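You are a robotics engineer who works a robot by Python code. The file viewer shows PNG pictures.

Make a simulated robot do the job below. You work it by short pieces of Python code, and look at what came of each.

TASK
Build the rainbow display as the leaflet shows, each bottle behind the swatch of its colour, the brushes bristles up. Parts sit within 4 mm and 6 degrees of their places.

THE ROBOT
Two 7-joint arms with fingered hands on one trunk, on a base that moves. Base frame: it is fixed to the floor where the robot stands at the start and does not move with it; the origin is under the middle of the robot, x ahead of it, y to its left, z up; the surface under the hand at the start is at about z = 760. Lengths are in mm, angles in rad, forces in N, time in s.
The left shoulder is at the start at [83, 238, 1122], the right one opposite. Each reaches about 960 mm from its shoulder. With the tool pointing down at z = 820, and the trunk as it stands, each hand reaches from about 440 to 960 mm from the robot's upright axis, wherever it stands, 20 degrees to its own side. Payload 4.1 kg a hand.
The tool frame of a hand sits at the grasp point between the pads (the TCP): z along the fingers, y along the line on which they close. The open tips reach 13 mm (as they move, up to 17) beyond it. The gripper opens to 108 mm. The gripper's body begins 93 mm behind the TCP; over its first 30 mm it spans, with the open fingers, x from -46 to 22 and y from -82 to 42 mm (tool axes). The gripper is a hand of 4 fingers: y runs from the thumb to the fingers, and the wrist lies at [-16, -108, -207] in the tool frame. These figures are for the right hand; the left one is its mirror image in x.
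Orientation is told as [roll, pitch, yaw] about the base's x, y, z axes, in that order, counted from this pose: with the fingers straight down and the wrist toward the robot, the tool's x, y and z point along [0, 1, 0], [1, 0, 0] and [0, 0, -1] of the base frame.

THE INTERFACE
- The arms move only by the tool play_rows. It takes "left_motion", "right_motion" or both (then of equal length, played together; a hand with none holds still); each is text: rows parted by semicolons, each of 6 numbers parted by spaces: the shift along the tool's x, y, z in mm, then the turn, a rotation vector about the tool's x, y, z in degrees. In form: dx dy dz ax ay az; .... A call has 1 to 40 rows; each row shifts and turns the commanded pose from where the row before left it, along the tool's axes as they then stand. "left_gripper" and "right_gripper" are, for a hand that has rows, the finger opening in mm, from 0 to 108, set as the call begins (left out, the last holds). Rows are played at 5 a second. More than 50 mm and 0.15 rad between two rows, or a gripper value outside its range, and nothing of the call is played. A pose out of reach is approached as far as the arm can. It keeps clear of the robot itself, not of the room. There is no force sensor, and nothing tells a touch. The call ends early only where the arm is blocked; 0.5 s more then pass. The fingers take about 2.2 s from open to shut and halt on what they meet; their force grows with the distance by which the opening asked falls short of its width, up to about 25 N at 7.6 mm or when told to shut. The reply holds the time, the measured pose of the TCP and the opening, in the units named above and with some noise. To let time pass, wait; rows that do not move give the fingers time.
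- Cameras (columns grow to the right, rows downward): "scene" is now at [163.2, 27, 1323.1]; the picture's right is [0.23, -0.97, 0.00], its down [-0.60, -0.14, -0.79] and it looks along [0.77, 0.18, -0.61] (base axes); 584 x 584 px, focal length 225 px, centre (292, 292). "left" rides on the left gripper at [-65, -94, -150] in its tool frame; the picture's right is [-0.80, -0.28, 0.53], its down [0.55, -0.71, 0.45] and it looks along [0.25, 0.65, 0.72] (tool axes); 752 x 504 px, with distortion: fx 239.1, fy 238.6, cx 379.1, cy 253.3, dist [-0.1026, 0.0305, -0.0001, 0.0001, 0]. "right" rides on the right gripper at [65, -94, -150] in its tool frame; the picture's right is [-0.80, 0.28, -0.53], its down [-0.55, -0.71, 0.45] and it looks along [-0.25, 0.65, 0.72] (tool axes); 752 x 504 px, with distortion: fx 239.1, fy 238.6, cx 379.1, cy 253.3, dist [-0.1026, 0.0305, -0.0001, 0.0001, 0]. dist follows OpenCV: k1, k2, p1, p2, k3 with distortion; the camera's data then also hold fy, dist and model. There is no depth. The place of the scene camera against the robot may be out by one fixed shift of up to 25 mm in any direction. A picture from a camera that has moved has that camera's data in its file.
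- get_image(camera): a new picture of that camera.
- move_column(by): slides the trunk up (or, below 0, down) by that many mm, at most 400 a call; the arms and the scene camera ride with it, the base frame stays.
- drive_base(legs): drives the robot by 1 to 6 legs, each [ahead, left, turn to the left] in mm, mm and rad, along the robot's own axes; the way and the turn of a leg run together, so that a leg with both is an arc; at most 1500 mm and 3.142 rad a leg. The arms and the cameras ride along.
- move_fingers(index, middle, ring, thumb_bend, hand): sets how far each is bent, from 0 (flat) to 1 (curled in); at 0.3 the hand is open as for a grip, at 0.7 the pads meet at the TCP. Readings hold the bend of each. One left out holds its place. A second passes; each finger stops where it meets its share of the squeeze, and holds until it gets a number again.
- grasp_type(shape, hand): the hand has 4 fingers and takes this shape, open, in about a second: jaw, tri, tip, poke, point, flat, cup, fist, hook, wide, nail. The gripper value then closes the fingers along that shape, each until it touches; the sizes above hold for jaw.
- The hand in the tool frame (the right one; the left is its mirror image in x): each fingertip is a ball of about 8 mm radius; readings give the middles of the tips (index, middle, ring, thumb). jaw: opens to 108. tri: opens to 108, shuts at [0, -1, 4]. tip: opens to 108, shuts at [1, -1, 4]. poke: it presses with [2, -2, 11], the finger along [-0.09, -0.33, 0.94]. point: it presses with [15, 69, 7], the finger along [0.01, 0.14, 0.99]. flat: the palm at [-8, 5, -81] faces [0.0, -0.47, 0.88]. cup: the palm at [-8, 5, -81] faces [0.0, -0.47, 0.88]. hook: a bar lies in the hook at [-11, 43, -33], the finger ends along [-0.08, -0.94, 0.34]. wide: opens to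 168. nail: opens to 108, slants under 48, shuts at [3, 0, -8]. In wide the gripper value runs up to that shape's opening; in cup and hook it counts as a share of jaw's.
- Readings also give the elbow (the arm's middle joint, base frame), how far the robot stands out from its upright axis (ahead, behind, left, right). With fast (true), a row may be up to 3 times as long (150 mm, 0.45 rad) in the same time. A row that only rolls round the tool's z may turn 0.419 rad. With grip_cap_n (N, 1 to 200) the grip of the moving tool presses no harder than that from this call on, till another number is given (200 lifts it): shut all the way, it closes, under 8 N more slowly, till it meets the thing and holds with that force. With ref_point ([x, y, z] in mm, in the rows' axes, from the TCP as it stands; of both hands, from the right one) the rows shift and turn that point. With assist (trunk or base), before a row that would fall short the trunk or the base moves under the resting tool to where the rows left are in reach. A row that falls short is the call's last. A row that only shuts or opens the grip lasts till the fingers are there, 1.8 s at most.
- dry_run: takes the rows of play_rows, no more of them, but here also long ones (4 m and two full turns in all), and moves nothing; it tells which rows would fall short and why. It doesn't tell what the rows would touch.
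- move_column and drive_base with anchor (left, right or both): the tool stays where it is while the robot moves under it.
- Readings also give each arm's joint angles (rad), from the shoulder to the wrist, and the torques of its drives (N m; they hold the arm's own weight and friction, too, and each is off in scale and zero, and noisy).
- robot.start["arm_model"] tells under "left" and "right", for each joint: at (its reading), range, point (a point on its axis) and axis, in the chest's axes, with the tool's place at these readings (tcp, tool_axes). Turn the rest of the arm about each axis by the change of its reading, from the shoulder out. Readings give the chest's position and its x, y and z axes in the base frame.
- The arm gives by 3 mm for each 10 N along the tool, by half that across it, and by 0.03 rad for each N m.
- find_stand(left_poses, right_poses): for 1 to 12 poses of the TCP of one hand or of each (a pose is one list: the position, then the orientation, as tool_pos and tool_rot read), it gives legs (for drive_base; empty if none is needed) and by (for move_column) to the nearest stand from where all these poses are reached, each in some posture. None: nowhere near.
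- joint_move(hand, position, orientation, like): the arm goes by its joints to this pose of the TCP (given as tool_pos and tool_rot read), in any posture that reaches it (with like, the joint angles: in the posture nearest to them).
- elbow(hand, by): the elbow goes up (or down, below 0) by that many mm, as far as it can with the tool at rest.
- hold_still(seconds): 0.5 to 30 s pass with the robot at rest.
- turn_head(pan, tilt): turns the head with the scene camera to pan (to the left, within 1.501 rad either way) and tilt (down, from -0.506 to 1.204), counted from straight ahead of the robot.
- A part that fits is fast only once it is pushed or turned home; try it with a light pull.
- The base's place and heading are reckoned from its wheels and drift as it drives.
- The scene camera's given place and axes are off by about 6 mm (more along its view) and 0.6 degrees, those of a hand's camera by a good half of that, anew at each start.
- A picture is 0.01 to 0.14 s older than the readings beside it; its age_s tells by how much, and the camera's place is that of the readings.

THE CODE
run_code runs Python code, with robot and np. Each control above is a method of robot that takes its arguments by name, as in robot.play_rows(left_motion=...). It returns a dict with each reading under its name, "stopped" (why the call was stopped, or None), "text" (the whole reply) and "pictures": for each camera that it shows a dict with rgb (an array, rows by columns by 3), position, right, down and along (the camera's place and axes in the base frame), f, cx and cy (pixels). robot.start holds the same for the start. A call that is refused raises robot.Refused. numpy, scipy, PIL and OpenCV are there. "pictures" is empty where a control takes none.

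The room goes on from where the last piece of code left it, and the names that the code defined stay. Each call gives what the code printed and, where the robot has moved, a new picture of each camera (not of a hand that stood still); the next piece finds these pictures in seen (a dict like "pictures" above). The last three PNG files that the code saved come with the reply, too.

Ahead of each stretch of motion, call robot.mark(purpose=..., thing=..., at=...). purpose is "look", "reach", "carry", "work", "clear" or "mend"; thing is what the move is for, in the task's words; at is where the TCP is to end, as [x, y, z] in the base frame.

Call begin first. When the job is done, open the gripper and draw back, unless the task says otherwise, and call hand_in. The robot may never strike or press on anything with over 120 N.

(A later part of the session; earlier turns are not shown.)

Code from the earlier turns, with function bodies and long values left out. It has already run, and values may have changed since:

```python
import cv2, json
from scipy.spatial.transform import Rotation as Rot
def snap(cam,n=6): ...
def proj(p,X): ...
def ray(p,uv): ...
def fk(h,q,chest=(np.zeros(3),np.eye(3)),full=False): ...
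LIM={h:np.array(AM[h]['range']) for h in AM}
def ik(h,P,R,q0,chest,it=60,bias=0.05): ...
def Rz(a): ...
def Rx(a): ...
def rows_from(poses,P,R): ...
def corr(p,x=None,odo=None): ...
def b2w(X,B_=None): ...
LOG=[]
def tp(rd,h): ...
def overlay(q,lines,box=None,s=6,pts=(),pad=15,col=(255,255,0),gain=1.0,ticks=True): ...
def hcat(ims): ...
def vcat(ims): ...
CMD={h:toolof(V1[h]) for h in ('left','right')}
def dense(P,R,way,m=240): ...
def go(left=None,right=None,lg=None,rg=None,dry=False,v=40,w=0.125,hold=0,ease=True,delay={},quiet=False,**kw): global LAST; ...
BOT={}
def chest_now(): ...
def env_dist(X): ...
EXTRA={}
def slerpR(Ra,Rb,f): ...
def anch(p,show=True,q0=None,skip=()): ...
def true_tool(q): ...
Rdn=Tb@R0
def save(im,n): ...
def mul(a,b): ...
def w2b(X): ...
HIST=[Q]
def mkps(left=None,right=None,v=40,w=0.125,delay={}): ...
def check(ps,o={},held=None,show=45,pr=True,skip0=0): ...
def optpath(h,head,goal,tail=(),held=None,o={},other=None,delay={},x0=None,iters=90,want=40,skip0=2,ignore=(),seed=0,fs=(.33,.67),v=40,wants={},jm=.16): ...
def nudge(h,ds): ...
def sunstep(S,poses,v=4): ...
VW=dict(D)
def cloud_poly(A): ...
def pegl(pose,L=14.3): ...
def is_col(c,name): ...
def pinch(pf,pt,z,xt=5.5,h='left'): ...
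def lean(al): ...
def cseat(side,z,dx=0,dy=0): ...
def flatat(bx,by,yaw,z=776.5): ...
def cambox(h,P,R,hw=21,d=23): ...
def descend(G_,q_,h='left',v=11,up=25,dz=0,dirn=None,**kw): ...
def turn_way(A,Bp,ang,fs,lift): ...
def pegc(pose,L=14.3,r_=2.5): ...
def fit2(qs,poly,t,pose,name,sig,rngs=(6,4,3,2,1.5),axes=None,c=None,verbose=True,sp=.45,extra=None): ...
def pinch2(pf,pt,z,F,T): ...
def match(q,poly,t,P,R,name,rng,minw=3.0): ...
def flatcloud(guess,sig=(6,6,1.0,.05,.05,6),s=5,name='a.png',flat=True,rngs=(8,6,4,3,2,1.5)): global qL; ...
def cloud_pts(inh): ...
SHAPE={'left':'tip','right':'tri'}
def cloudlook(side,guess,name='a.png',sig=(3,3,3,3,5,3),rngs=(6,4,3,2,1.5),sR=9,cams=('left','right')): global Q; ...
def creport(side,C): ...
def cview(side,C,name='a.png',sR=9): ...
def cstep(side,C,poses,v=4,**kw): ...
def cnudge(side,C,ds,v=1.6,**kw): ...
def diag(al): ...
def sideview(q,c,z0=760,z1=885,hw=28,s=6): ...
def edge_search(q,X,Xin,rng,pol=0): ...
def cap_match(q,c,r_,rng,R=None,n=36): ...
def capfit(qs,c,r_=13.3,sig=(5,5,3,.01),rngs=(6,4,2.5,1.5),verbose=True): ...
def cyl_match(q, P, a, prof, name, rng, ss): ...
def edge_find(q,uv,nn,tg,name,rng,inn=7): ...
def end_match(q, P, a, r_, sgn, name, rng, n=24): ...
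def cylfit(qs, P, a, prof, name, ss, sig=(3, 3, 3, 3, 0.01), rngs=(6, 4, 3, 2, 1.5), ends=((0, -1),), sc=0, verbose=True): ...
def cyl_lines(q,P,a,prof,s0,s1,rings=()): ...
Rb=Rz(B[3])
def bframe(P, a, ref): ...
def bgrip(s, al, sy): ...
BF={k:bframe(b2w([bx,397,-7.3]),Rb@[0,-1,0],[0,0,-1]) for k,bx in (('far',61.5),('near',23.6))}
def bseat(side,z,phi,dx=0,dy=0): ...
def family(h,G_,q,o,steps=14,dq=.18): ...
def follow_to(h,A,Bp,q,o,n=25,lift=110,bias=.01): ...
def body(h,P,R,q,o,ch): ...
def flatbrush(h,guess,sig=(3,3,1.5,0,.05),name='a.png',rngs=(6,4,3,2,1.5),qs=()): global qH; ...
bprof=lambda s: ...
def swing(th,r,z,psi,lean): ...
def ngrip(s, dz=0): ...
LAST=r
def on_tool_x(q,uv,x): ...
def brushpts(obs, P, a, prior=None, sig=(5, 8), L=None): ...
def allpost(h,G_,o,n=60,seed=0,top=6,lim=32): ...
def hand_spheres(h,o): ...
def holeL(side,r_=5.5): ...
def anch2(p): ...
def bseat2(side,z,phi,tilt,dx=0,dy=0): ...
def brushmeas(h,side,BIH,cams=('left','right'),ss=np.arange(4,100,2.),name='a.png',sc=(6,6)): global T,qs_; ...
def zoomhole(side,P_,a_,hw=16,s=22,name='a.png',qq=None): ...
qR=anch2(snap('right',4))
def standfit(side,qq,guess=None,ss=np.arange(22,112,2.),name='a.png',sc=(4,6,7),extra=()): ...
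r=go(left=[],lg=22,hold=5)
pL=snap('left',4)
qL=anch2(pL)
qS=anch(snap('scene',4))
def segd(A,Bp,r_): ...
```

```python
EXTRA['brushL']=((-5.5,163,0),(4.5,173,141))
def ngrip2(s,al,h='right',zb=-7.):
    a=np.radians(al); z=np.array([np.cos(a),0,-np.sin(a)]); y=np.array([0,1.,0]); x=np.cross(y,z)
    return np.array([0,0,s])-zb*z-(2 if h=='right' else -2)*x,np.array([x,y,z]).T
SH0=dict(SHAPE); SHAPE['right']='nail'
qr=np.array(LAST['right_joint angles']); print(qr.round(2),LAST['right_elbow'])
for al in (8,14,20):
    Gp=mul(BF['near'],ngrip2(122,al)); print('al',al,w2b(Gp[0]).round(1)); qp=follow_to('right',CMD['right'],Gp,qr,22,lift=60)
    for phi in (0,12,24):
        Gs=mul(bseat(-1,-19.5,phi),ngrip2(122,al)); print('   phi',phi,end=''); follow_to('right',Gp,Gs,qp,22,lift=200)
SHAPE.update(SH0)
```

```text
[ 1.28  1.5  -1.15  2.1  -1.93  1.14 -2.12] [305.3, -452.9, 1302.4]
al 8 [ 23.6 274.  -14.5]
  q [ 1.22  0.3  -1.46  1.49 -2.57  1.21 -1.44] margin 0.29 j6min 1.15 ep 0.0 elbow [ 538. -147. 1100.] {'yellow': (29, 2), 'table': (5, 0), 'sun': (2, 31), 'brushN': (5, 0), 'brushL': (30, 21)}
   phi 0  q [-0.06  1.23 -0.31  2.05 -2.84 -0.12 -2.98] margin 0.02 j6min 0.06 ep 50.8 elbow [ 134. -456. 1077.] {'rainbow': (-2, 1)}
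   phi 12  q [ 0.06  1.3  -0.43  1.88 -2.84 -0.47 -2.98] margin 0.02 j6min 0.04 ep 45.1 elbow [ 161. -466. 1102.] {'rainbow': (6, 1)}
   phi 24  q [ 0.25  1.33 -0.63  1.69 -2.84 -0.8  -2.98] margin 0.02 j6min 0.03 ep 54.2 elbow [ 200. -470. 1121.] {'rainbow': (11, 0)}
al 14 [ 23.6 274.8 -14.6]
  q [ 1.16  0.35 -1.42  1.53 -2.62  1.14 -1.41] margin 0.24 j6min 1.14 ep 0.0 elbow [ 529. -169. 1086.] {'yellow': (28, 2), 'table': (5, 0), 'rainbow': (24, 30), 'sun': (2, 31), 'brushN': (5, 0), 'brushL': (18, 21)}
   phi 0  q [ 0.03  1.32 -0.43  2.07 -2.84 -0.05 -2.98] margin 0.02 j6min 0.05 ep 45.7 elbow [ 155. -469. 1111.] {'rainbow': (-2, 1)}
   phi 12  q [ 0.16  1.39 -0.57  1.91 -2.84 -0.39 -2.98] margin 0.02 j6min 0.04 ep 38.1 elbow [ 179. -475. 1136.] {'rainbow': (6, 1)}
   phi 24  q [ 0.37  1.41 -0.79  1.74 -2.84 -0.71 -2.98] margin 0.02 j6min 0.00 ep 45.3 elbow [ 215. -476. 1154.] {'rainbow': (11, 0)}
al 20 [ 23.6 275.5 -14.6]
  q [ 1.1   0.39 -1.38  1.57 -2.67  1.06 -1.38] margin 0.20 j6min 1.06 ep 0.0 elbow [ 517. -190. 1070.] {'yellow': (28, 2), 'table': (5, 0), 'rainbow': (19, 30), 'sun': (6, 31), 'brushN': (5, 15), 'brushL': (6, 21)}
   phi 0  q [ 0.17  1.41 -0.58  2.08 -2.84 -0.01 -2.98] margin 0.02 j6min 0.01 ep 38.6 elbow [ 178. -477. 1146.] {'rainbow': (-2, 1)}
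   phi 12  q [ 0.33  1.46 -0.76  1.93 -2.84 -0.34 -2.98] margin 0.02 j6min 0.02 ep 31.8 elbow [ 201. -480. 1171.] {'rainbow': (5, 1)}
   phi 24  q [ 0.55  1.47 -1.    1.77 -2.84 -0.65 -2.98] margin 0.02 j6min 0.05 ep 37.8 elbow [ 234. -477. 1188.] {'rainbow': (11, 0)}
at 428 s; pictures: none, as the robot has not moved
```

```python
SHAPE['right']='nail'; print(LIM['right'].round(2).tolist())
al=12
Gp=mul(BF['near'],ngrip2(122,al)); print('pick'); _=allpost('right',Gp,22,n=70,top=9,lim=40)
for phi in (12,24):
    Gs=mul(bseat(-1,-19.5,phi),ngrip2(122,al)); print('seat',phi); _=allpost('right',Gs,22,n=70,top=9,lim=40)
SHAPE.update(SH0)
```

```text
[[-1.15, 2.97], [-0.4, 2.57], [-2.57, 2.57], [0.03, 2.51], [-2.86, 2.86], [-2.01, 2.01], [-3.0, 3.0]]
pick
   m 0.74 [ 1.07  0.34 -1.63  1.7   0.33 -1.24  1.98] elbow [ 509. -176. 1047.] {'yellow': (28, 2), 'table': (5, 0), 'rainbow': (39, 29), 'sun': (40, 30), 'brushN': (5, 0), 'brushL': (22, 21)}
   m 0.55 [ 0.63  0.15 -1.1   1.63  0.04 -1.38  1.4 ] elbow [ 403. -130.  915.] {'yellow': (28, 2), 'table': (5, 0), 'brushN': (5, 0), 'brushL': (22, 21)}
   m 0.45 [ 1.53  0.25 -1.87  1.48 -2.41  0.94 -1.03] elbow [ 564.  -98. 1199.] {'yellow': (28, 2), 'table': (5, 0), 'brushN': (5, 0), 'brushL': (22, 21)}
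   m 0.41 [ 1.53  0.27 -2.16  1.72  0.46 -0.96  2.55] elbow [ 564. -110. 1196.] {'yellow': (28, 2), 'table': (5, 0), 'sun': (33, 30), 'brushN': (5, 0), 'brushL': (22, 21)}
   m 0.02 [ 0.23 -0.37 -0.19  1.66  2.84  1.27 -2.84] elbow [281.  37. 878.] {'yellow': (28, 2), 'table': (5, 0), 'brushN': (5, 0), 'brushL': (22, 21)}
   m 0.02 [ 0.83  0.27 -1.    1.56 -2.84  1.32 -1.83] elbow [ 464. -166.  979.] {'yellow': (28, 2), 'table': (5, 0), 'rainbow': (37, 29), 'brushN': (5, 0), 'brushL': (22, 21)}
   m 0.02 [ 0.24 -0.38 -0.51  1.51 -0.43 -1.26  0.67] elbow [279.  50. 883.] {'yellow': (28, 2), 'table': (5, 0), 'brushN': (5, 0), 'brushL': (22, 21)}
   m 0.02 [ 2.01 -0.24 -2.55  1.45 -2.31  0.46 -0.17] elbow [ 505.  108. 1294.] {'yellow': (28, 2), 'table': (5, 0), 'brushN': (5, 0), 'brushL': (22, 21)}
seat 12
   m 0.83 [-0.1   0.53  0.16  1.68 -1.28  1.01  0.33] elbow [ 129. -296.  889.] {'rainbow': (6, 1)}
   m 0.77 [-0.13  0.92 -0.26  1.74 -0.72  0.59  0.  ] elbow [ 114. -395.  976.] {'rainbow': (6, 1)}
   m 0.63 [-0.06  1.16 -0.57  1.88 -0.04  0.39 -0.56] elbow [ 131. -443. 1048.] {'rainbow': (6, 1)}
   m 0.52 [ 1.15  1.42 -2.04  1.72 -2.06 -0.85  1.95] elbow [ 309. -460. 1240.] {'rainbow': (6, 1)}
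   m 0.50 [ 0.72  1.48 -1.41  1.76 -2.36 -0.63  2.16] elbow [ 251. -475. 1200.] {'rainbow': (6, 1)}
   m 0.48 [ 0.13  1.37 -0.88  2.03  0.74  0.38 -1.23] elbow [ 168. -472. 1122.] {'rainbow': (6, 1)}
   m 0.43 [-0.11  0.44  0.3   2.08  1.59 -1.1  -2.36] elbow [ 127. -268.  874.] {'rainbow': (6, 1)}
   m 0.42 [ 0.66  1.51 -1.54  2.1   1.2   0.59 -1.59] elbow [ 234. -478. 1199.] {'rainbow': (6, 1)}
   m 0.28 [ 0.19 -0.02  0.86  1.69 -1.86  1.73  0.33] elbow [ 251. -123.  844.] {'rainbow': (6, 1)}
seat 24
   m 0.90 [-0.03  0.98 -0.32  1.61 -0.63  0.85 -0.08] elbow [ 145. -411.  993.] {'rainbow': (11, 0)}
   m 0.79 [ 0.08  1.23 -0.7   1.73 -0.09  0.68 -0.49] elbow [ 166. -456. 1073.] {'rainbow': (11, 0)}
   m 0.77 [-0.02  0.58  0.15  1.54 -1.19  1.23  0.23] elbow [ 160. -315.  899.] {'rainbow': (11, 0)}
   m 0.67 [ 0.35  1.41 -1.15  1.84  0.41  0.66 -0.91] elbow [ 205. -475. 1144.] {'rainbow': (11, 0)}
   m 0.61 [ 0.76  1.48 -1.68  1.91  0.75  0.75 -1.2 ] elbow [ 252. -475. 1200.] {'rainbow': (11, 0)}
   m 0.49 [ 1.18  1.4  -2.01  1.61 -2.37 -0.94  2.21] elbow [ 320. -455. 1242.] {'rainbow': (11, 0)}
   m 0.49 [-0.05  0.61  0.25  1.93  1.86 -1.19 -2.51] elbow [ 145. -323.  906.] {'rainbow': (11, 0)}
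   m 0.14 [ 0.21  0.08  0.76  1.95  1.47 -1.87 -2.45] elbow [ 260. -157.  850.] {'rainbow': (11, 0)}
   m 0.14 [ 0.23  0.09  0.82  1.54 -1.79  1.87  0.28] elbow [ 267. -166.  854.] {'rainbow': (11, 0)}
at 428 s; pictures: none, as the robot has not moved
```

```python
def drychain(h,way):
    t=robot.dry_run(**{h+'_motion':rows_from(way,*CMD[h])})['text']; print(t[:600]); return t
al=12
Gp=mul(BF['near'],ngrip2(122,al)); up=lambda G_,dz,d=(0,0): (G_[0]+Rb@[d[0],d[1],dz],G_[1])
for phi in (20,):
    Gs=mul(bseat(-1,-19.5,phi),ngrip2(122,al))
    for nm,mid in [('turn early',[(b2w([-110,170,190]),slerpR(Gp[1],Gs[1],.5)),(b2w([-110,0,190]),slerpR(Gp[1],Gs[1],.85))]),
               ('turn late',[(b2w([-110,170,190]),slerpR(Gp[1],Gs[1],.1)),(b2w([-110,-60,190]),slerpR(Gp[1],Gs[1],.35))]),
               ('high',[(b2w([0,170,300]),slerpR(Gp[1],Gs[1],.3)),(b2w([0,-60,330]),slerpR(Gp[1],Gs[1],.7))])]:
        print(phi,nm); drychain('right',[(b2w([0,150,262]),Gp[1]),up(Gp,120),Gp,up(Gp,140)]+mid+[up(Gs,60),Gs])
```

```text
20 turn early
right hand would fall short: row 6, 7, 8 (row 6: the arm would meet the robot's body; short by 170.0 mm and 0.803 rad; another posture of the arm reaches the last pose; with assist the robot looks for a place from which the rows are in reach)
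right fingertips at the last pose, as now bent (base frame): [[630.0, -218.0, 882.0], [633.0, -218.0, 900.0], [583.0, -262.0, 931.0], [642.0, -266.0, 893.0]]
20 turn late
right hand would fall short: row 6, 7, 8 (row 6: joint 4 at its end (1 is at the shoulder); short by 168.0 mm and 0.436 rad; another posture of the arm reaches the last pose; with assist the robot looks for a place from which the rows are in reach)
right fingertips at the last pose, as now bent (base frame): [[630.0, -218.0, 882.0], [633.0, -218.0, 900.0], [583.0, -262.0, 931.0], [642.0, -266.0, 893.0]]
20 high
right hand would fall short: row 7, 8 (row 7: joint 5, 7 at its end (1 is at the shoulder); short by 117.0 mm and 0.419 rad; another posture of the arm reaches the last pose; with assist the robot looks for a place from which the rows are in reach)
right fingertips at the last pose, as now bent (base frame): [[630.0, -218.0, 882.0], [633.0, -218.0, 900.0], [583.0, -262.0, 931.0], [642.0, -266.0, 893.0]]
at 428 s; pictures: scene
```

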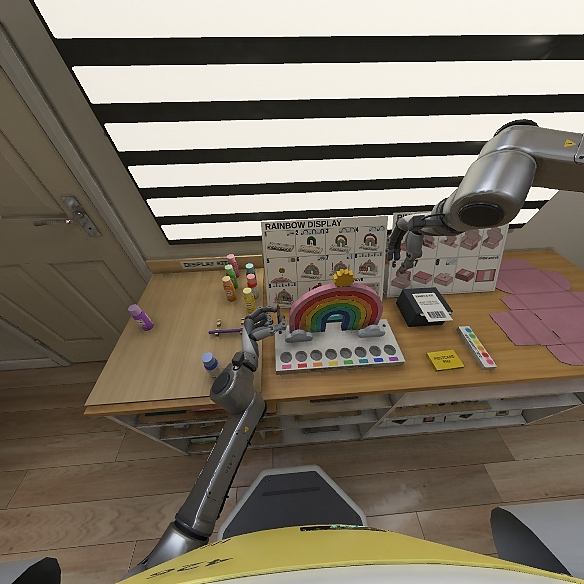

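```python
print(type(VW), list(VW)[:40] if isinstance(VW,dict) else len(VW)); print(type(HIST), len(HIST))
import glob,os
print(sorted(glob.glob('*.png')))
p=snap('right',8)
im=p['rgb']; save(cv2.resize(np.clip(im[130:330,140:420].astype(float)*1.5,0,255).astype('uint8'),None,fx=5.5,fy=5.5,interpolation=cv2.INTER_CUBIC),'a.png')
```

```text
<class 'dict'> ['H0l', 'H0r', 'H0s', 'H1l', 'H1r', 'H2l', 'H2r', 'H3l', 'H3r', 'H4l', 'H4r', 'H5l', 'H5r', 'H6l', 'H6r', 'H7l', 'H7r', 'H8l', 'H8r', 'H9l', 'H9r', 'H10l', 'H10r', 'H11l', 'H11r', 'H12l', 'H12r', 'H13l', 'H13r', 'H14l', 'H14r', 'H15l', 'H15r', 'H16l', 'H16r', 'H17l', 'H17r', 'H18l', 'H18r', 'H19l']
<class 'list'> 86
['a.png', 'b.png', 'c.png', 'h1.png', 'left_o.png', 'p.png', 'right_o.png', 'scene_o.png']
at 428 s; pictures: a.png
```

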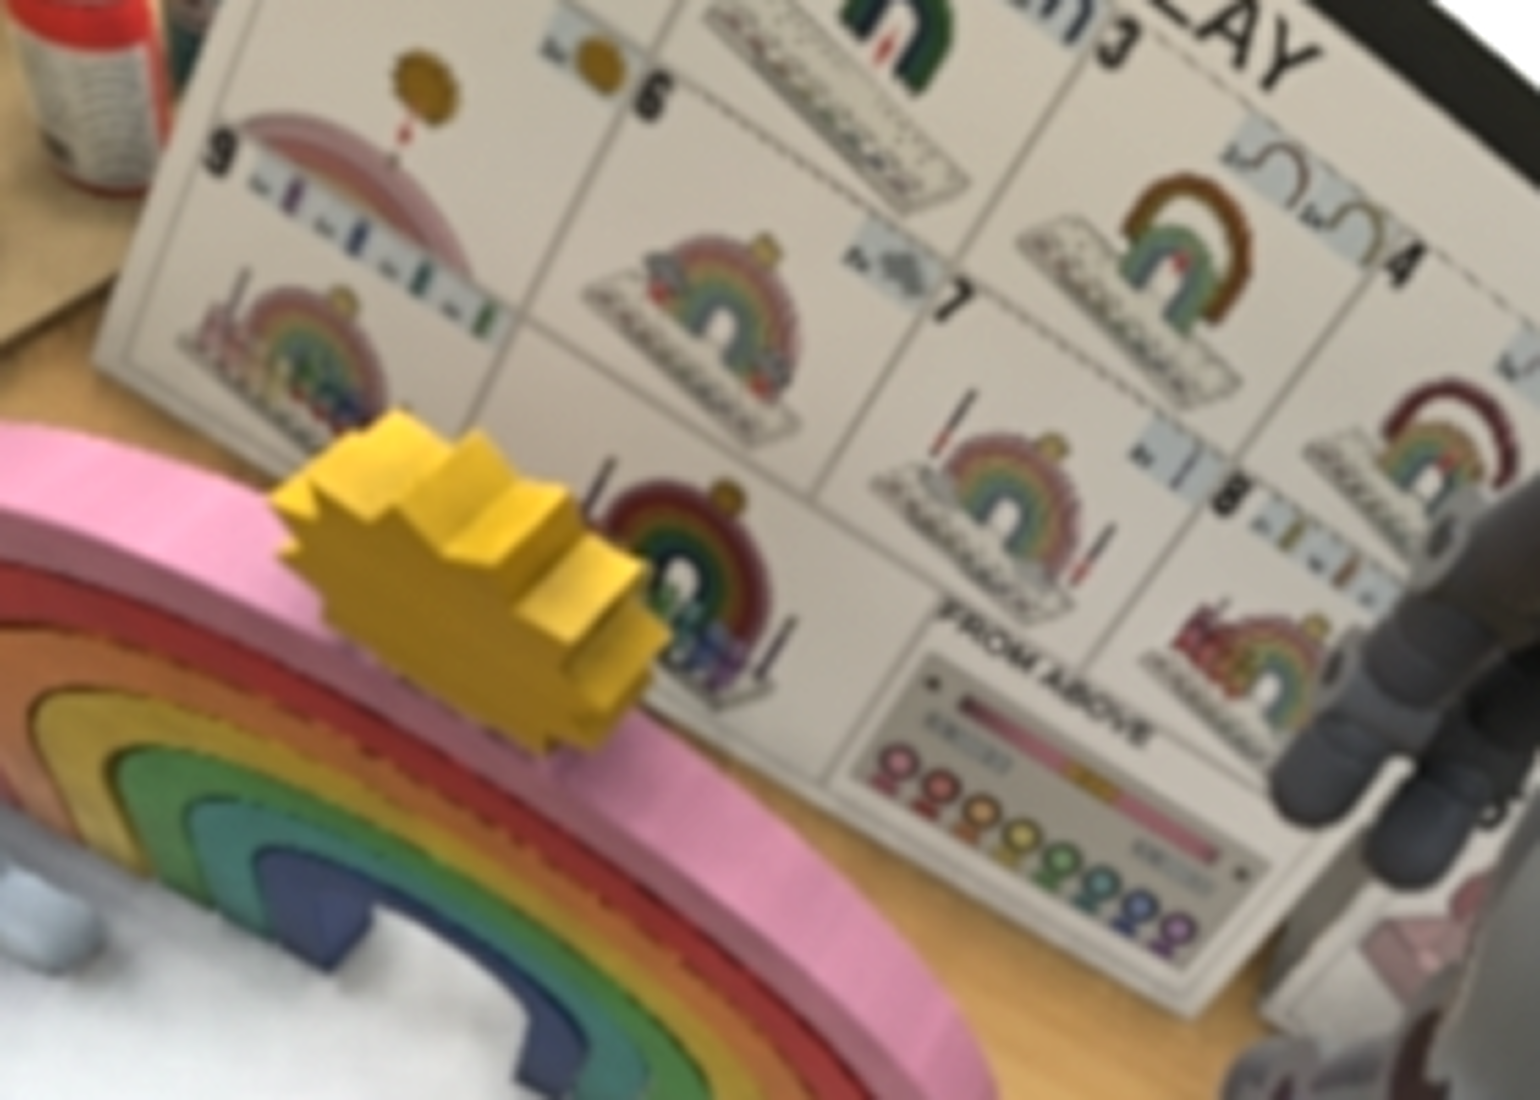

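```python
qR=corr(p)
# leaflet plane: bottom edge on the table, leaning back
Xf=None
for t in np.arange(200,500,1.):
    X=qR['position']+t*ray(qR,(262,232)); b_=w2b(X)
    if b_[0]>117+0.25*(b_[2]+22): Xf=X; break
print(w2b(Xf).round())
print(type(HIST[0]), list(HIST[0])[:8] if isinstance(HIST[0],dict) else len(HIST[0]), list(VW)[40:])
cands=[]
for k,v in VW.items():
    q=v if isinstance(v,dict) else None
    if q is None or 'rgb' not in q: continue
    d=Xf-q['position']; 
    if d@q['along']/np.linalg.norm(d)>.45:
        uv=proj(q,Xf)
        if 20<uv[0]<q['rgb'].shape[1]-20 and 20<uv[1]<q['rgb'].shape[0]-20: cands.append((np.linalg.norm(d),k))
print(sorted(cands)[:12])
ims=[]
for d,k in sorted(cands)[:6]:
    q=VW[k]; uv=proj(q,Xf).astype(int); x0=max(0,uv[0]-55); y0=max(0,uv[1]-55)
    ims.append(cv2.resize(np.clip(q['rgb'][y0:y0+110,x0:x0+110].astype(float)*1.4,0,255).astype('uint8'),(550,550),interpolation=cv2.INTER_CUBIC))
save(vcat([hcat(ims[:3]),hcat(ims[3:])]),'a.png')
```

```text
[133.  22.  39.]
<class 'dict'> ['left', 'right', 'scene'] ['H19r', 'H20l', 'H20r', 'H21l', 'H21r', 'H22l', 'H22r', 'H23l', 'H23r', 'H24l', 'H24r', 'H25l', 'H25r', 'H26l', 'H26r', 'H27l', 'H27r', 'H28l', 'H28r', 'H29l', 'H29r', 'H30l', 'H30r', 'H31l', 'H31r', 'H32l', 'H32r', 'H33l', 'H33r', 'H34l', 'H34r', 'H35l', 'H35r', 'H36l', 'H36r', 'H37l', 'H37r', 'H38l', 'H38r', 'H39l', 'H39r', 'H40l', 'H40r', 'H41l', 'H41r', 'H42l', 'H42r', 'H43l', 'H43r', 'H44l', 'H44r', 'H45l', 'H45r', 'H46l', 'H46r', 'H47l', 'H47r', 'H48l', 'H48r', 'H49l', 'H49r', 'H50l', 'H50r', 'H51l', 'H51r', 'H52l', 'H52r', 'H53l', 'H53r', 'H54l', 'H54r', 'H55l', 'H55r', 'H56l', 'H56r', 'H57l', 'H57r', 'H58l', 'H58r', 'H59l', 'H59r', 'H60l', 'H60r', 'H61l', 'H61r', 'H62l', 'H62r', 'H63l', 'H63r', 'H64l', 'H64r', 'H65l',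 'H65r', 'H66l', 'H66r', 'V0s', 'V0l', 'V0r', 'V1s', 'V1l', 'V1r', 'V2s', 'V2l', 'V2r', 'V5s', 'V5l', 'V5r', 'qL', 'VS', 'VB', 'VC', 'VA', 'VA2', 'VD']
[(311.8684048799735, 'H6r'), (312.23535639919623, 'H3r'), (312.84596377918115, 'H4r'), (313.7643102094974, 'H7r'), (313.9400393336718, 'H5r'), (320.1142691939732, 'H2r'), (323.888214187705, 'H16r'), (324.20676584598925, 'H1r'), (325.49319008088236, 'H15r'), (327.35599486115194, 'H0r'), (333.0590901086103, 'H14r'), (334.83874378073966, 'H25r')]
at 428 s; pictures: a.png
```

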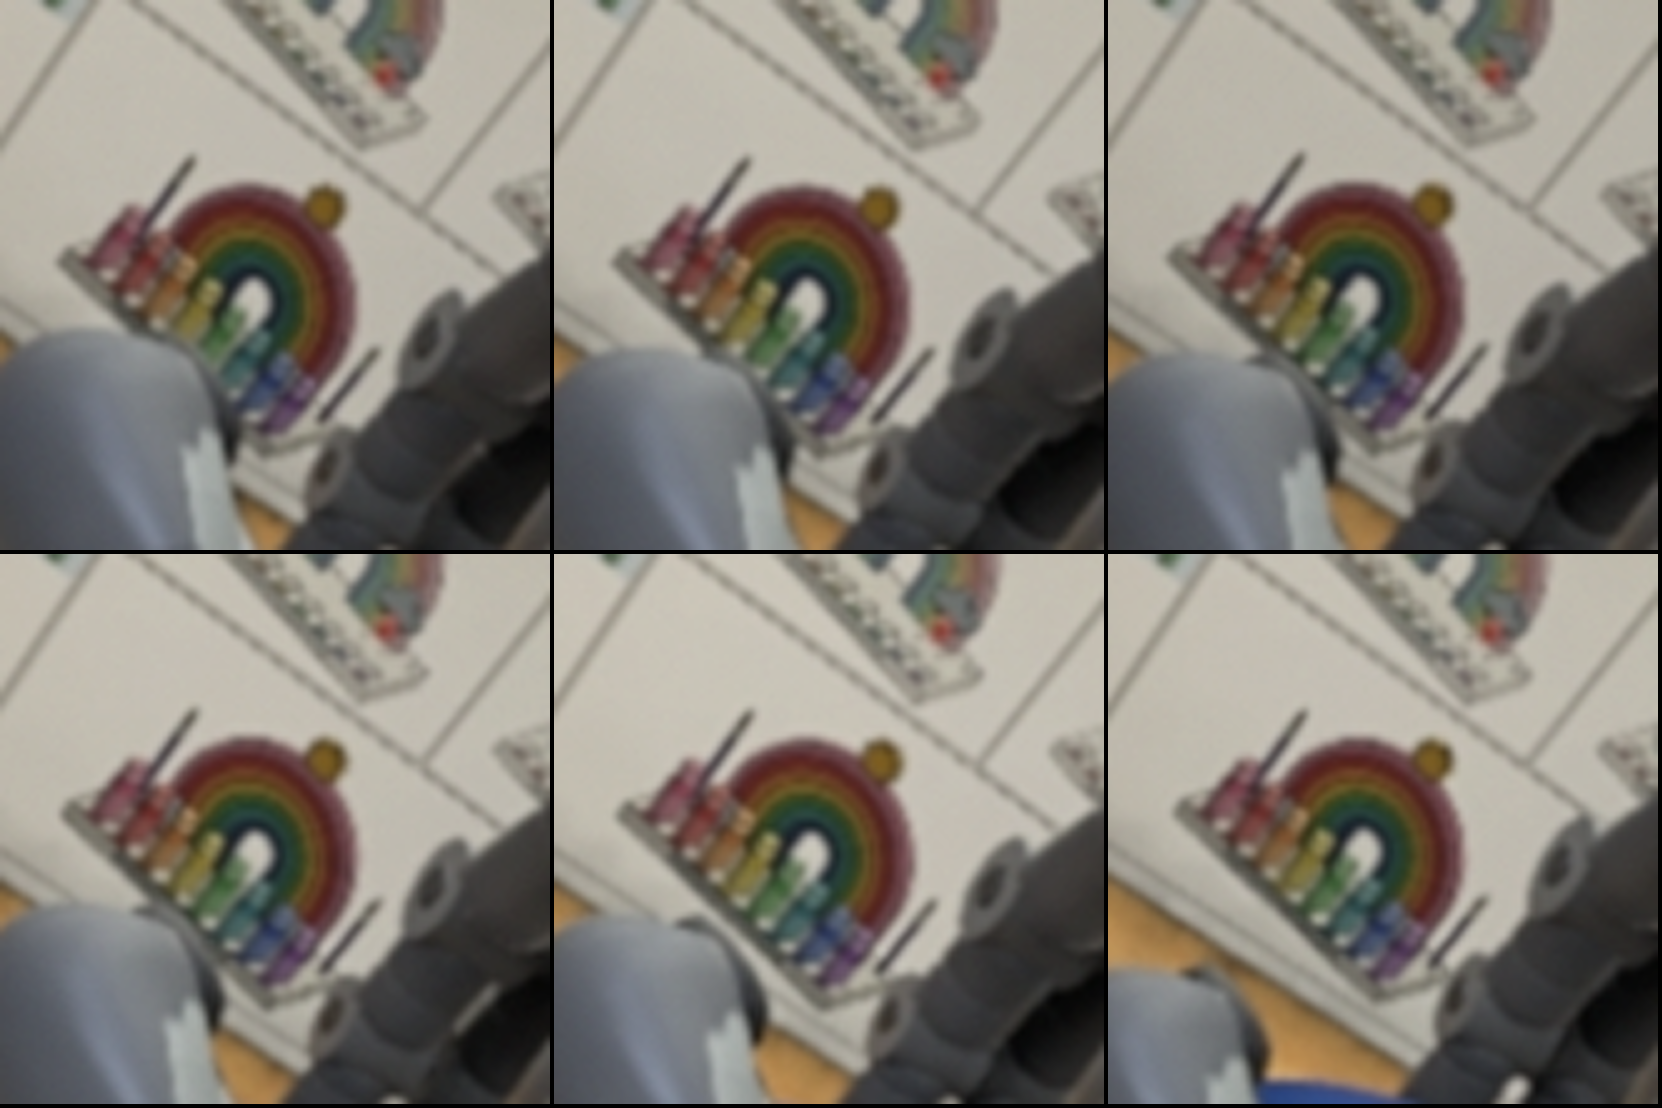

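```python
P,R=CMD['left']
head=[(P-20*R[:,2]+[0,0,14],R),(P-30*R[:,2]+[0,0,70],R)]
def top(bx,by,bz,psi,pitch=0): return (b2w([bx,by,bz]),Rz(psi)@Rdn@Rx(pitch))
GLw=top(150,450,190,-10)
a,b,x=optpath('left',head,GLw,o={'left':22},x0=[0,0,40,0,0,0,30,0],iters=60,want=45,skip0=3,wants={'left-brushL':25,'left-rainbow':30},jm=.1)
ps=mkps(**a); q=np.array(LAST['left_joint angles']); ch=chest_now()
for i,(P_,R_) in enumerate(ps['left']):
    q,ep,er=ik('left',P_,R_,q,ch,25,.03); X,r_=body('left',P_,R_,q,22,ch); d=env_dist(X)
    print(i,w2b(P_).round(),q.round(2),X[32].round(),{k:round((d[k]-r_).min()) for k in ('blue','brushL','rainbow')})
```

```text
x [11.0, 19.0, 11.0, 0.0, 12.0, 13.0, 14.0, 0.0] cost 32.7
19 clear: {} {'left': (0.34, 'j', 7, 'row', 1)} {'left': [1.46, 1.24, -1.73, 1.89, 0.96, -0.72, 1.15]}
19 rows: every row is in reach
0 [ -7. 175. 102.] [-0.16  0.06 -0.51  1.78 -0.95 -0.08  2.59] [179. 387. 836.] {'blue': 27, 'brushL': 10, 'rainbow': 36}
1 [-13. 184. 130.] [-0.13  0.15 -0.58  1.89 -0.86 -0.22  2.58] [192. 422. 838.] {'blue': 29, 'brushL': 19, 'rainbow': 54}
2 [-15. 191. 167.] [-0.08  0.25 -0.65  2.02 -0.76 -0.37  2.55] [217. 455. 843.] {'blue': 46, 'brushL': 35, 'rainbow': 76}
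3 [ -2. 216. 174.] [ 0.02  0.43 -0.69  2.09 -0.59 -0.49  2.48] [264. 515. 864.] {'blue': 47, 'brushL': 50, 'rainbow': 99}
4 [ 11. 238. 178.] [ 0.11  0.58 -0.71  2.12 -0.44 -0.55  2.41] [302. 560. 893.] {'blue': 55, 'brushL': 68, 'rainbow': 119}
5 [ 24. 259. 180.] [ 0.19  0.72 -0.73  2.15 -0.3  -0.58  2.35] [334. 597. 928.] {'blue': 68, 'brushL': 87, 'rainbow': 138}
6 [ 37. 279. 182.] [ 0.27  0.84 -0.77  2.16 -0.17 -0.6   2.29] [362. 627. 967.] {'blue': 89, 'brushL': 106, 'rainbow': 158}
7 [ 50. 298. 185.] [ 0.36  0.96 -0.81  2.16 -0.04 -0.6   2.22] [ 386.  651. 1010.] {'blue': 114, 'brushL': 126, 'rainbow': 178}
8 [ 62. 316. 188.] [ 0.47  1.06 -0.87  2.15  0.08 -0.6   2.15] [ 407.  667. 1053.] {'blue': 140, 'brushL': 146, 'rainbow': 197}
9 [ 74. 333. 191.] [ 0.58  1.15 -0.95  2.14  0.21 -0.59  2.06] [ 425.  676. 1095.] {'blue': 159, 'brushL': 166, 'rainbow': 217}
10 [ 86. 349. 194.] [ 0.7   1.22 -1.04  2.12  0.34 -0.59  1.95] [ 441.  680. 1134.] {'blue': 171, 'brushL': 185, 'rainbow': 235}
11 [ 97. 365. 195.] [ 0.83  1.26 -1.14  2.1   0.47 -0.6   1.82] [ 454.  679. 1168.] {'blue': 183, 'brushL': 204, 'rainbow': 253}
12 [107. 381. 196.] [ 0.95  1.29 -1.23  2.07  0.6  -0.61  1.68] [ 465.  674. 1195.] {'blue': 195, 'brushL': 222, 'rainbow': 271}
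13 [117. 396. 196.] [ 1.06  1.29 -1.31  2.04  0.72 -0.64  1.53] [ 475.  668. 1217.] {'blue': 207, 'brushL': 239, 'rainbow': 288}
14 [127. 411. 195.] [ 1.14  1.29 -1.38  2.    0.82 -0.69  1.39] [ 485.  660. 1233.] {'blue': 219, 'brushL': 256, 'rainbow': 304}
15 [136. 426. 194.] [ 1.21  1.27 -1.42  1.96  0.89 -0.74  1.26] [ 494.  651. 1245.] {'blue': 231, 'brushL': 272, 'rainbow': 320}
16 [143. 438. 192.] [ 1.26  1.25 -1.46  1.93  0.94 -0.79  1.15] [ 502.  643. 1252.] {'blue': 241, 'brushL': 286, 'rainbow': 333}
17 [148. 446. 191.] [ 1.28  1.24 -1.47  1.91  0.96 -0.82  1.09] [ 508.  638. 1255.] {'blue': 247, 'brushL': 290, 'rainbow': 335}
18 [150. 450. 190.] [ 1.29  1.23 -1.48  1.89  0.97 -0.84  1.05] [ 510.  635. 1256.] {'blue': 251, 'brushL': 289, 'rainbow': 335}
at 428 s; pictures: scene
```

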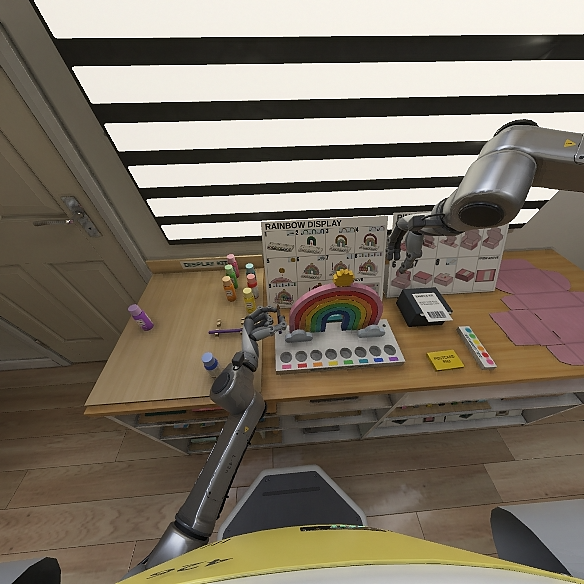

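```python
def goposes(ps,lg=None,rg=None,quiet=False,**kw):
    global LAST
    n=max(len(v) for v in ps.values()); ps={h:list(v)+[v[-1]]*(n-len(v)) for h,v in ps.items()}
    a={h+'_motion':rows_from(ps[h],*CMD[h]) for h in ps}
    if lg is not None: a['left_gripper']=lg
    if rg is not None: a['right_gripper']=rg
    r=robot.play_rows(**a,**kw); LAST=r; LOG.append(r)
    for h in ps: CMD[h]=ps[h][-1]
    if r['stopped']: print('STOPPED',r['stopped'],r['text'])
    if not quiet:
      for h in ps:
        P,R=tp(r,h); print(h,'t',r['t'],'pos',w2b(P).round(1),'err',P-CMD[h][0],'rot err',np.degrees(Rot.from_matrix(R@CMD[h][1].T).as_rotvec()),'w',r[h+'_width'],'elbow',r[h+'_elbow'],'q',np.round(r[h+'_joint angles'],2))
    return r
def vplan(P,R,way,vs,w=.125,acc=11.):
    # poses along a way with a speed limit per leg (mm a row), easing in, out and between
    p,r=dense(P,R,way); key=[0]
    for W in way: key.append(key[-1]+int(np.argmin(np.linalg.norm(p[key[-1]:]-W[0],axis=1)+200*(r[key[-1]:]*Rot.from_matrix(W[1]).inv()).magnitude())))
    key[-1]=len(p)-1
    ds=np.maximum(np.linalg.norm(np.diff(p,axis=0),axis=1),(r[1:]*r[:-1].inv()).magnitude()*40/w)+1e-6
    vm=np.zeros(len(p))
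    for i,v in enumerate(vs): vm[key[i]:key[i+1]+1]=v
    vm[0]=min(vm[0],3); vm[-1]=min(vm[-1],2)
    for i in range(1,len(p)): vm[i]=min(vm[i],np.sqrt(vm[i-1]**2+2*acc*ds[i-1]))
    for i in range(len(p)-2,-1,-1): vm[i]=min(vm[i],np.sqrt(vm[i+1]**2+2*acc*.8*ds[i]))
    t=np.r_[0,np.cumsum(2*ds/(vm[1:]+vm[:-1]))]; n=int(np.ceil(t[-1])); out=[]
    for x in np.interp(np.arange(1,n+1)/n*t[-1],t,np.arange(len(t))):
        j=min(int(x),len(t)-2); f=x-j
        out.append((p[j]+(p[j+1]-p[j])*f,(Rot.from_rotvec((r[j+1]*r[j].inv()).as_rotvec()*f)*r[j]).as_matrix()))
    return out
ps={'left':vplan(*CMD['left'],a['left'],[9,25,40,40,40])}
print([((p_-CMD['left'][0])@CMD['left'][1]).round().tolist() for p_,_ in ps['left'][:7]]); check(ps,{'left':22},skip0=2)
```

```text
[[-2.0, -0.0, -7.0], [-7.0, -1.0, -14.0], [-14.0, -1.0, -19.0], [-28.0, -3.0, -22.0], [-51.0, -5.0, -23.0], [-73.0, -3.0, -29.0], [-81.0, 16.0, -41.0]]
23 clear: {'left-blue': (25, 2, 22), 'left-table': (38, 2, 27), 'left-rainbow': (44, 2, 15), 'left-brushL': (15, 2, 0)} {'left': (0.37, 'j', 4, 'row', 10)} {'left': [1.43, 1.24, -1.67, 1.89, 0.96, -0.75, 1.13]}
at 428 s; pictures: none, as the robot has not moved
```

```python
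robot.mark(purpose='clear',thing='brush',at=[float(x) for x in GLw[0]])
r=goposes(ps)
pL=snap('left',4); qL=corr(pL); VW['WL']=qL; qR['rgb']=snap('right',3)['rgb']; qS=anch(snap('scene',4))
P_,a_=standfit(1,[qL,anch2(snap('right',3)),qS],name='b.png',sc=(4,5,7))
save(cv2.resize(qL['rgb'],None,fx=2,fy=2,interpolation=cv2.INTER_CUBIC),'a.png')
```

```text
left t 433.9 pos [152.2 450.4 191.2] err [2.26 0.17 1.2 ] rot err [ 0.07 -0.38  0.1 ] w 20.7 elbow [512.3, 631.3, 1294.1] q [ 1.47  1.25 -1.73  1.92  0.94 -0.74  1.18]
scene 13 holes rms 0.04 shift [-0.33  0.36  0.21] [-0.36  0.01  0.07]
right 14 holes rms 0.06 shift [0.34 0.78 0.17] [ 1.03 -0.48  0.76]
  anchored on pink 179 pts + 14 holes, shift [ 1.05 -3.64 -0.73] [-0.22 -8.13  8.63]
  brush n [0, 85, 58] med 0.14 d [0.8 0.3 0. ] [ 0.5 -0.8] dr -0.14 sd [0.12 0.36 0.3 ] [0.39 0.12]
butt [ -1.  168.  -19.5] axis [0.016, 0.003, 1.0] tilt 0.9
at 434 s; pictures: scene, left, b.png, a.png
```

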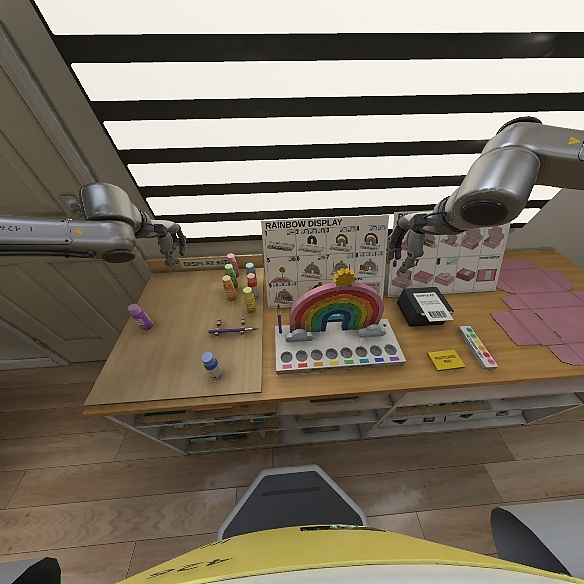

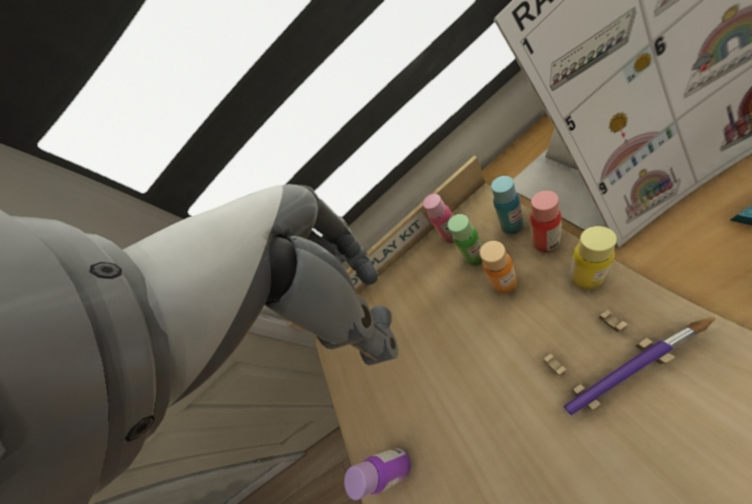

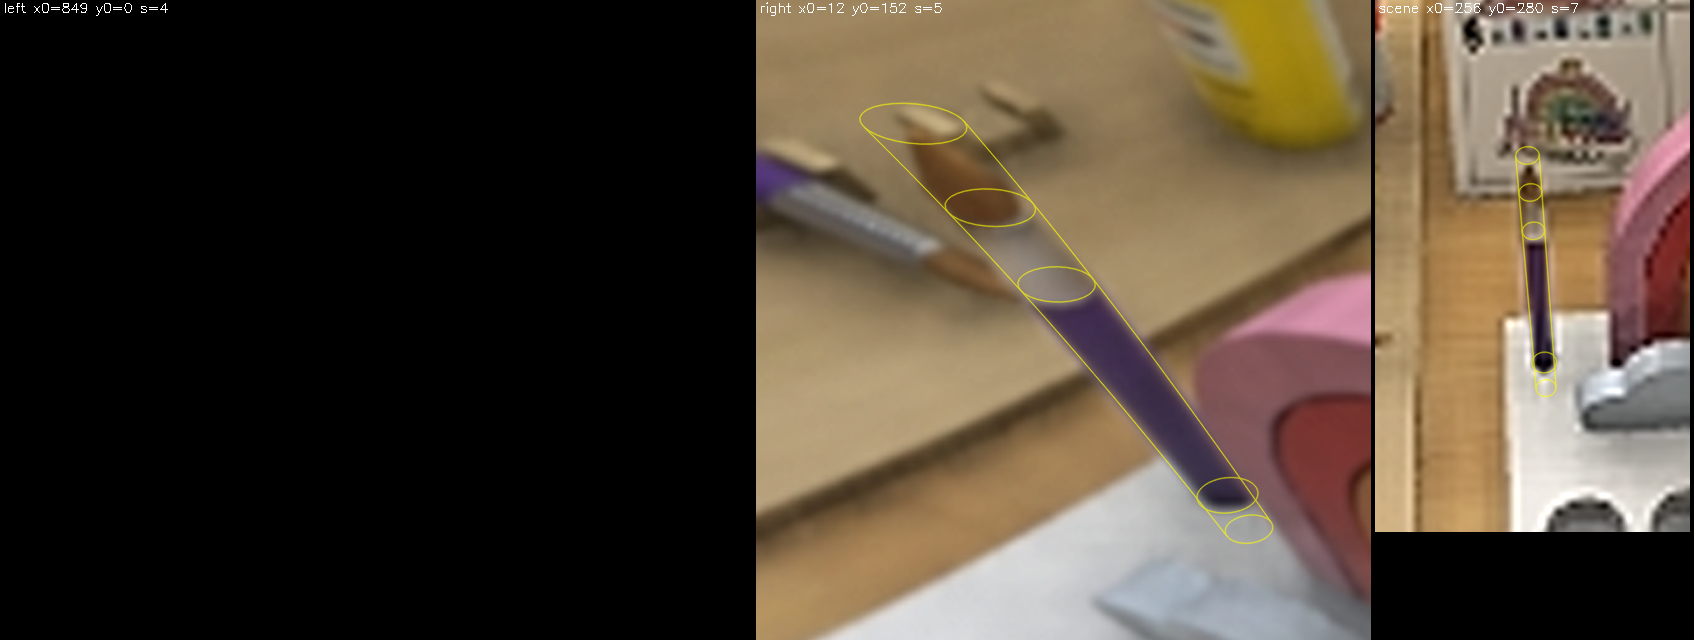

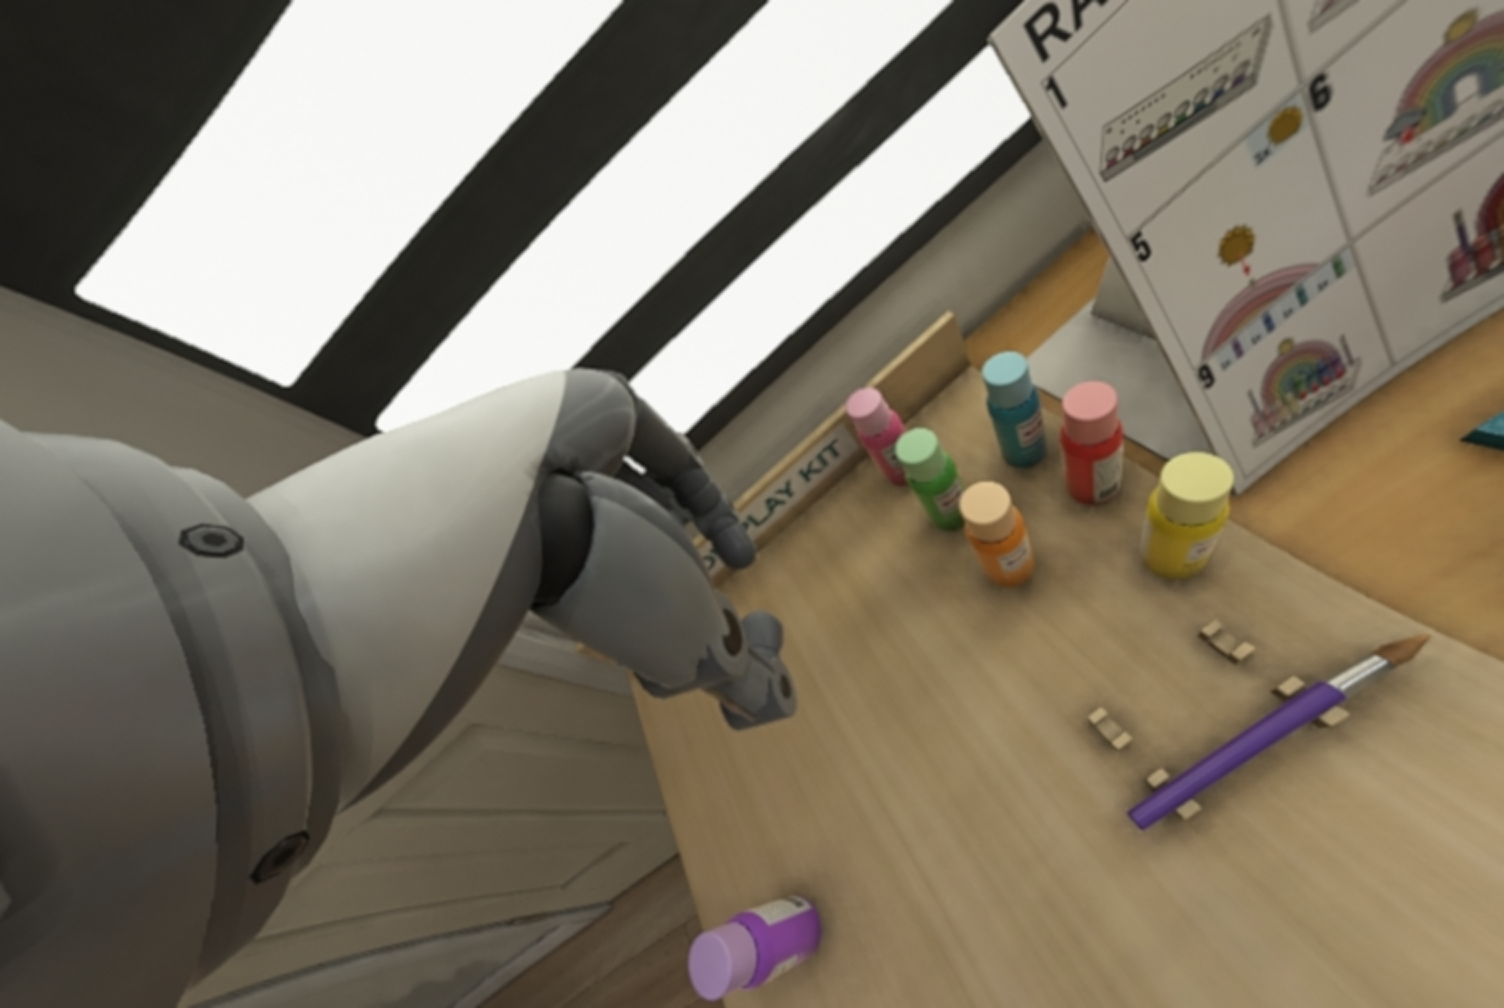

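```python
SHAPE['right']='nail'; ch=chest_now(); qr=np.array(LAST['right_joint angles'])
def jsim(h,q0,q1,o,n=21,pr=True):
    ch=chest_now(); oh='left' if h=='right' else 'right'; Xo,ro=body(oh,*CMD[oh],np.array(LAST[oh+'_joint angles']),60,ch); best={}
    for f in np.linspace(0,1,n):
        q=q0+(q1-q0)*f; P,R=fk(h,q,ch); X,r_=body(h,P,R,q,o,ch); d={k:(v-r_).min() for k,v in env_dist(X).items()}
        d['other']=(np.linalg.norm(X[:,None]-Xo[None],axis=2)-r_[:,None]-ro[None]).min(); k=min(d,key=d.get)
        for kk,v in d.items(): best[kk]=min(best.get(kk,1e9),v)
        if pr and int(round(f*(n-1)))%2==0: print('  %.2f'%f,w2b(P).round(),(Rb.T@R[:,2]).round(2),'max bx %.0f'%(w2b(X)[:,0]+r_).max(),k,round(d[k]))
    print({k:round(v) for k,v in best.items() if v<80})
al=12; Gp=mul(BF['near'],ngrip2(122,al))
for tgt in [(b2w([10,240,250]),Gp[1]),(b2w([20,275,150]),Gp[1])]:
    q1,ep,er=ik('right',*tgt,np.array([1.35,0.5,-1.9,1.8,0.45,-1.0,2.2]),ch,200,0.0); print(q1.round(2),ep,body('right',*tgt,q1,20,ch)[0][32].round()); jsim('right',qr,q1,101)
SHAPE['right']='tri'
```

```text
[ 1.77  0.65 -1.68  2.18  0.9  -1.23  2.18] 3.2155493553843715e-13 [ 535. -213. 1335.]
  0.00 [  -2. -127.  263.] [ 0.  0. -1.] max bx 73 rainbow 100
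  0.10 [-32.   8. 290.] [-0.14  0.56 -0.82] max bx 46 sun 23
  0.20 [-57. 109. 353.] [-0.18  0.91 -0.37] max bx 13 sun 82
  0.30 [-59. 173. 423.] [-0.01  0.99  0.1 ] max bx -9 sun 138
  0.40 [-37. 209. 472.] [0.34 0.88 0.33] max bx 9 other 171
  0.50 [ -4. 232. 486.] [0.69 0.69 0.22] max bx 31 other 152
  0.60 [ 25. 249. 465.] [ 0.85  0.5  -0.14] max bx 65 other 130
  0.70 [ 40. 262. 420.] [ 0.75  0.36 -0.56] max bx 61 other 97
  0.80 [ 39. 269. 364.] [ 0.47  0.27 -0.84] max bx 70 other 69
  0.90 [ 28. 264. 305.] [ 0.18  0.23 -0.96] max bx 86 other 85
  1.00 [ 10. 240. 250.] [ 0.    0.21 -0.98] max bx 84 brushL 122
{'rainbow': 69, 'sun': 23, 'other': 69}
[ 1.6   0.48 -1.76  2.01  0.71 -1.22  2.23] 2.1457920056692358e-13 [ 559. -173. 1252.]
  0.00 [  -2. -127.  263.] [ 0.  0. -1.] max bx 73 rainbow 100
  0.10 [-27.   6. 278.] [-0.14  0.56 -0.82] max bx 51 sun 16
  0.20 [-46. 108. 328.] [-0.18  0.91 -0.38] max bx 23 sun 58
  0.30 [-42. 175. 383.] [0.01 1.   0.07] max bx 10 sun 100
  0.40 [-16. 216. 418.] [0.36 0.89 0.29] max bx 28 sun 144
  0.50 [ 19. 244. 419.] [0.71 0.69 0.16] max bx 55 other 104
  0.60 [ 46. 265. 387.] [ 0.85  0.49 -0.2 ] max bx 86 other 66
  0.70 [ 58. 283. 334.] [ 0.73  0.34 -0.6 ] max bx 78 other 37
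  0.80 [ 54. 294. 272.] [ 0.44  0.25 -0.86] max bx 86 other 36
  0.90 [ 40. 293. 209.] [ 0.16  0.22 -0.96] max bx 98 other 84
  1.00 [ 20. 275. 150.] [ 0.    0.21 -0.98] max bx 94 yellow 62
{'yellow': 62, 'rainbow': 57, 'sun': 16, 'brushL': 74, 'other': 32}
at 434 s; pictures: none, as the robot has not moved
```

```python
print(EXTRA['sun'])
for bz,by,bx,qg in [(250,240,10,[1.35,0.5,-1.9,1.8,0.45,-1.0,2.2]),(300,200,10,[1.35,0.5,-1.9,1.8,0.45,-1.0,2.2]),(300,150,20,[1.9,.9,-1.7,2.1,.9,-1.0,2.2]),(280,200,0,[1.2,.9,-1.2,2.1,.6,-1.5,1.7])]:
    tgt=(b2w([bx,by,bz]),Gp[1])
    q1,ep,er=ik('right',*tgt,np.array(qg),ch,200,0.0); print((bx,by,bz),q1.round(2),round(ep,1),body('right',*tgt,q1,20,ch)[0][32].round()); jsim('right',qr,q1,32,n=41,pr=False)
q=qr+(q1-qr)*.1; P,R=fk('right',q,ch); X,r_=body('right',P,R,q,32,ch); d=env_dist(X)['sun']-r_; print(d.argmin(),w2b(X[d.argmin()]).round(),d.min())
print(w2b(fk('right',qr,ch)[0]),w2b(CMD['right'][0]))
```

```text
((-9, -28, 200), (9, 28, 248))
(10, 240, 250) [ 1.77  0.65 -1.68  2.18  0.9  -1.23  2.18] 0.0 [ 535. -213. 1335.]
{'rainbow': 64, 'sun': 14}
(10, 200, 300) [ 1.85  0.8  -1.67  2.25  1.01 -1.19  2.11] 0.0 [ 505. -251. 1377.]
{'rainbow': 68, 'sun': 19}
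(20, 150, 300) [ 1.91  0.93 -1.8   2.3   0.98 -1.06  2.08] 0.0 [ 474. -286. 1400.]
{'rainbow': 67, 'sun': 19}
(0, 200, 280) [ 1.32  0.64 -1.13  2.26  0.84 -1.68  1.84] 0.0 [ 529. -256. 1186.]
{'rainbow': 68, 'sun': 19}
5 [-12.  10. 286.] 31.095791650423934
[  -1.65 -126.53  262.74] [   5. -125.  262.]
at 434 s; pictures: none, as the robot has not moved
```

```python
G1=(b2w([0,-95,345]),slerpR(CMD['right'][1],Gp[1],.3))
check(mkps(right=[G1]),{'right':32},show=80); go(right=[G1],dry=True)
q0_,_,_=ik('right',*G1,qr,ch,100,0.0)
for bx,by,bz in [(10,250,230),(15,265,190)]:
    tgt=(b2w([bx,by,bz]),Gp[1]); q1,ep,er=ik('right',*tgt,np.array([1.35,0.5,-1.9,1.8,0.45,-1.0,2.2]),ch,200,0.0); print(q1.round(2),body('right',*tgt,q1,20,ch)[0][32].round()); jsim('right',q0_,q1,32,n=41,pr=False)
```

```text
5 clear: {} {'right': (0.43, 'j', 4, 'row', 0)} {'right': [1.43, 1.49, -1.08, 2.05, -1.75, 1.25, -2.15]}
5 rows: every row is in reach
[ 1.73  0.61 -1.7   2.15  0.86 -1.24  2.2 ] [ 543. -202. 1318.]
{'other': 63}
[ 1.67  0.54 -1.73  2.08  0.78 -1.24  2.22] [ 553. -186. 1285.]
{'other': 49}
at 434 s; pictures: scene
```

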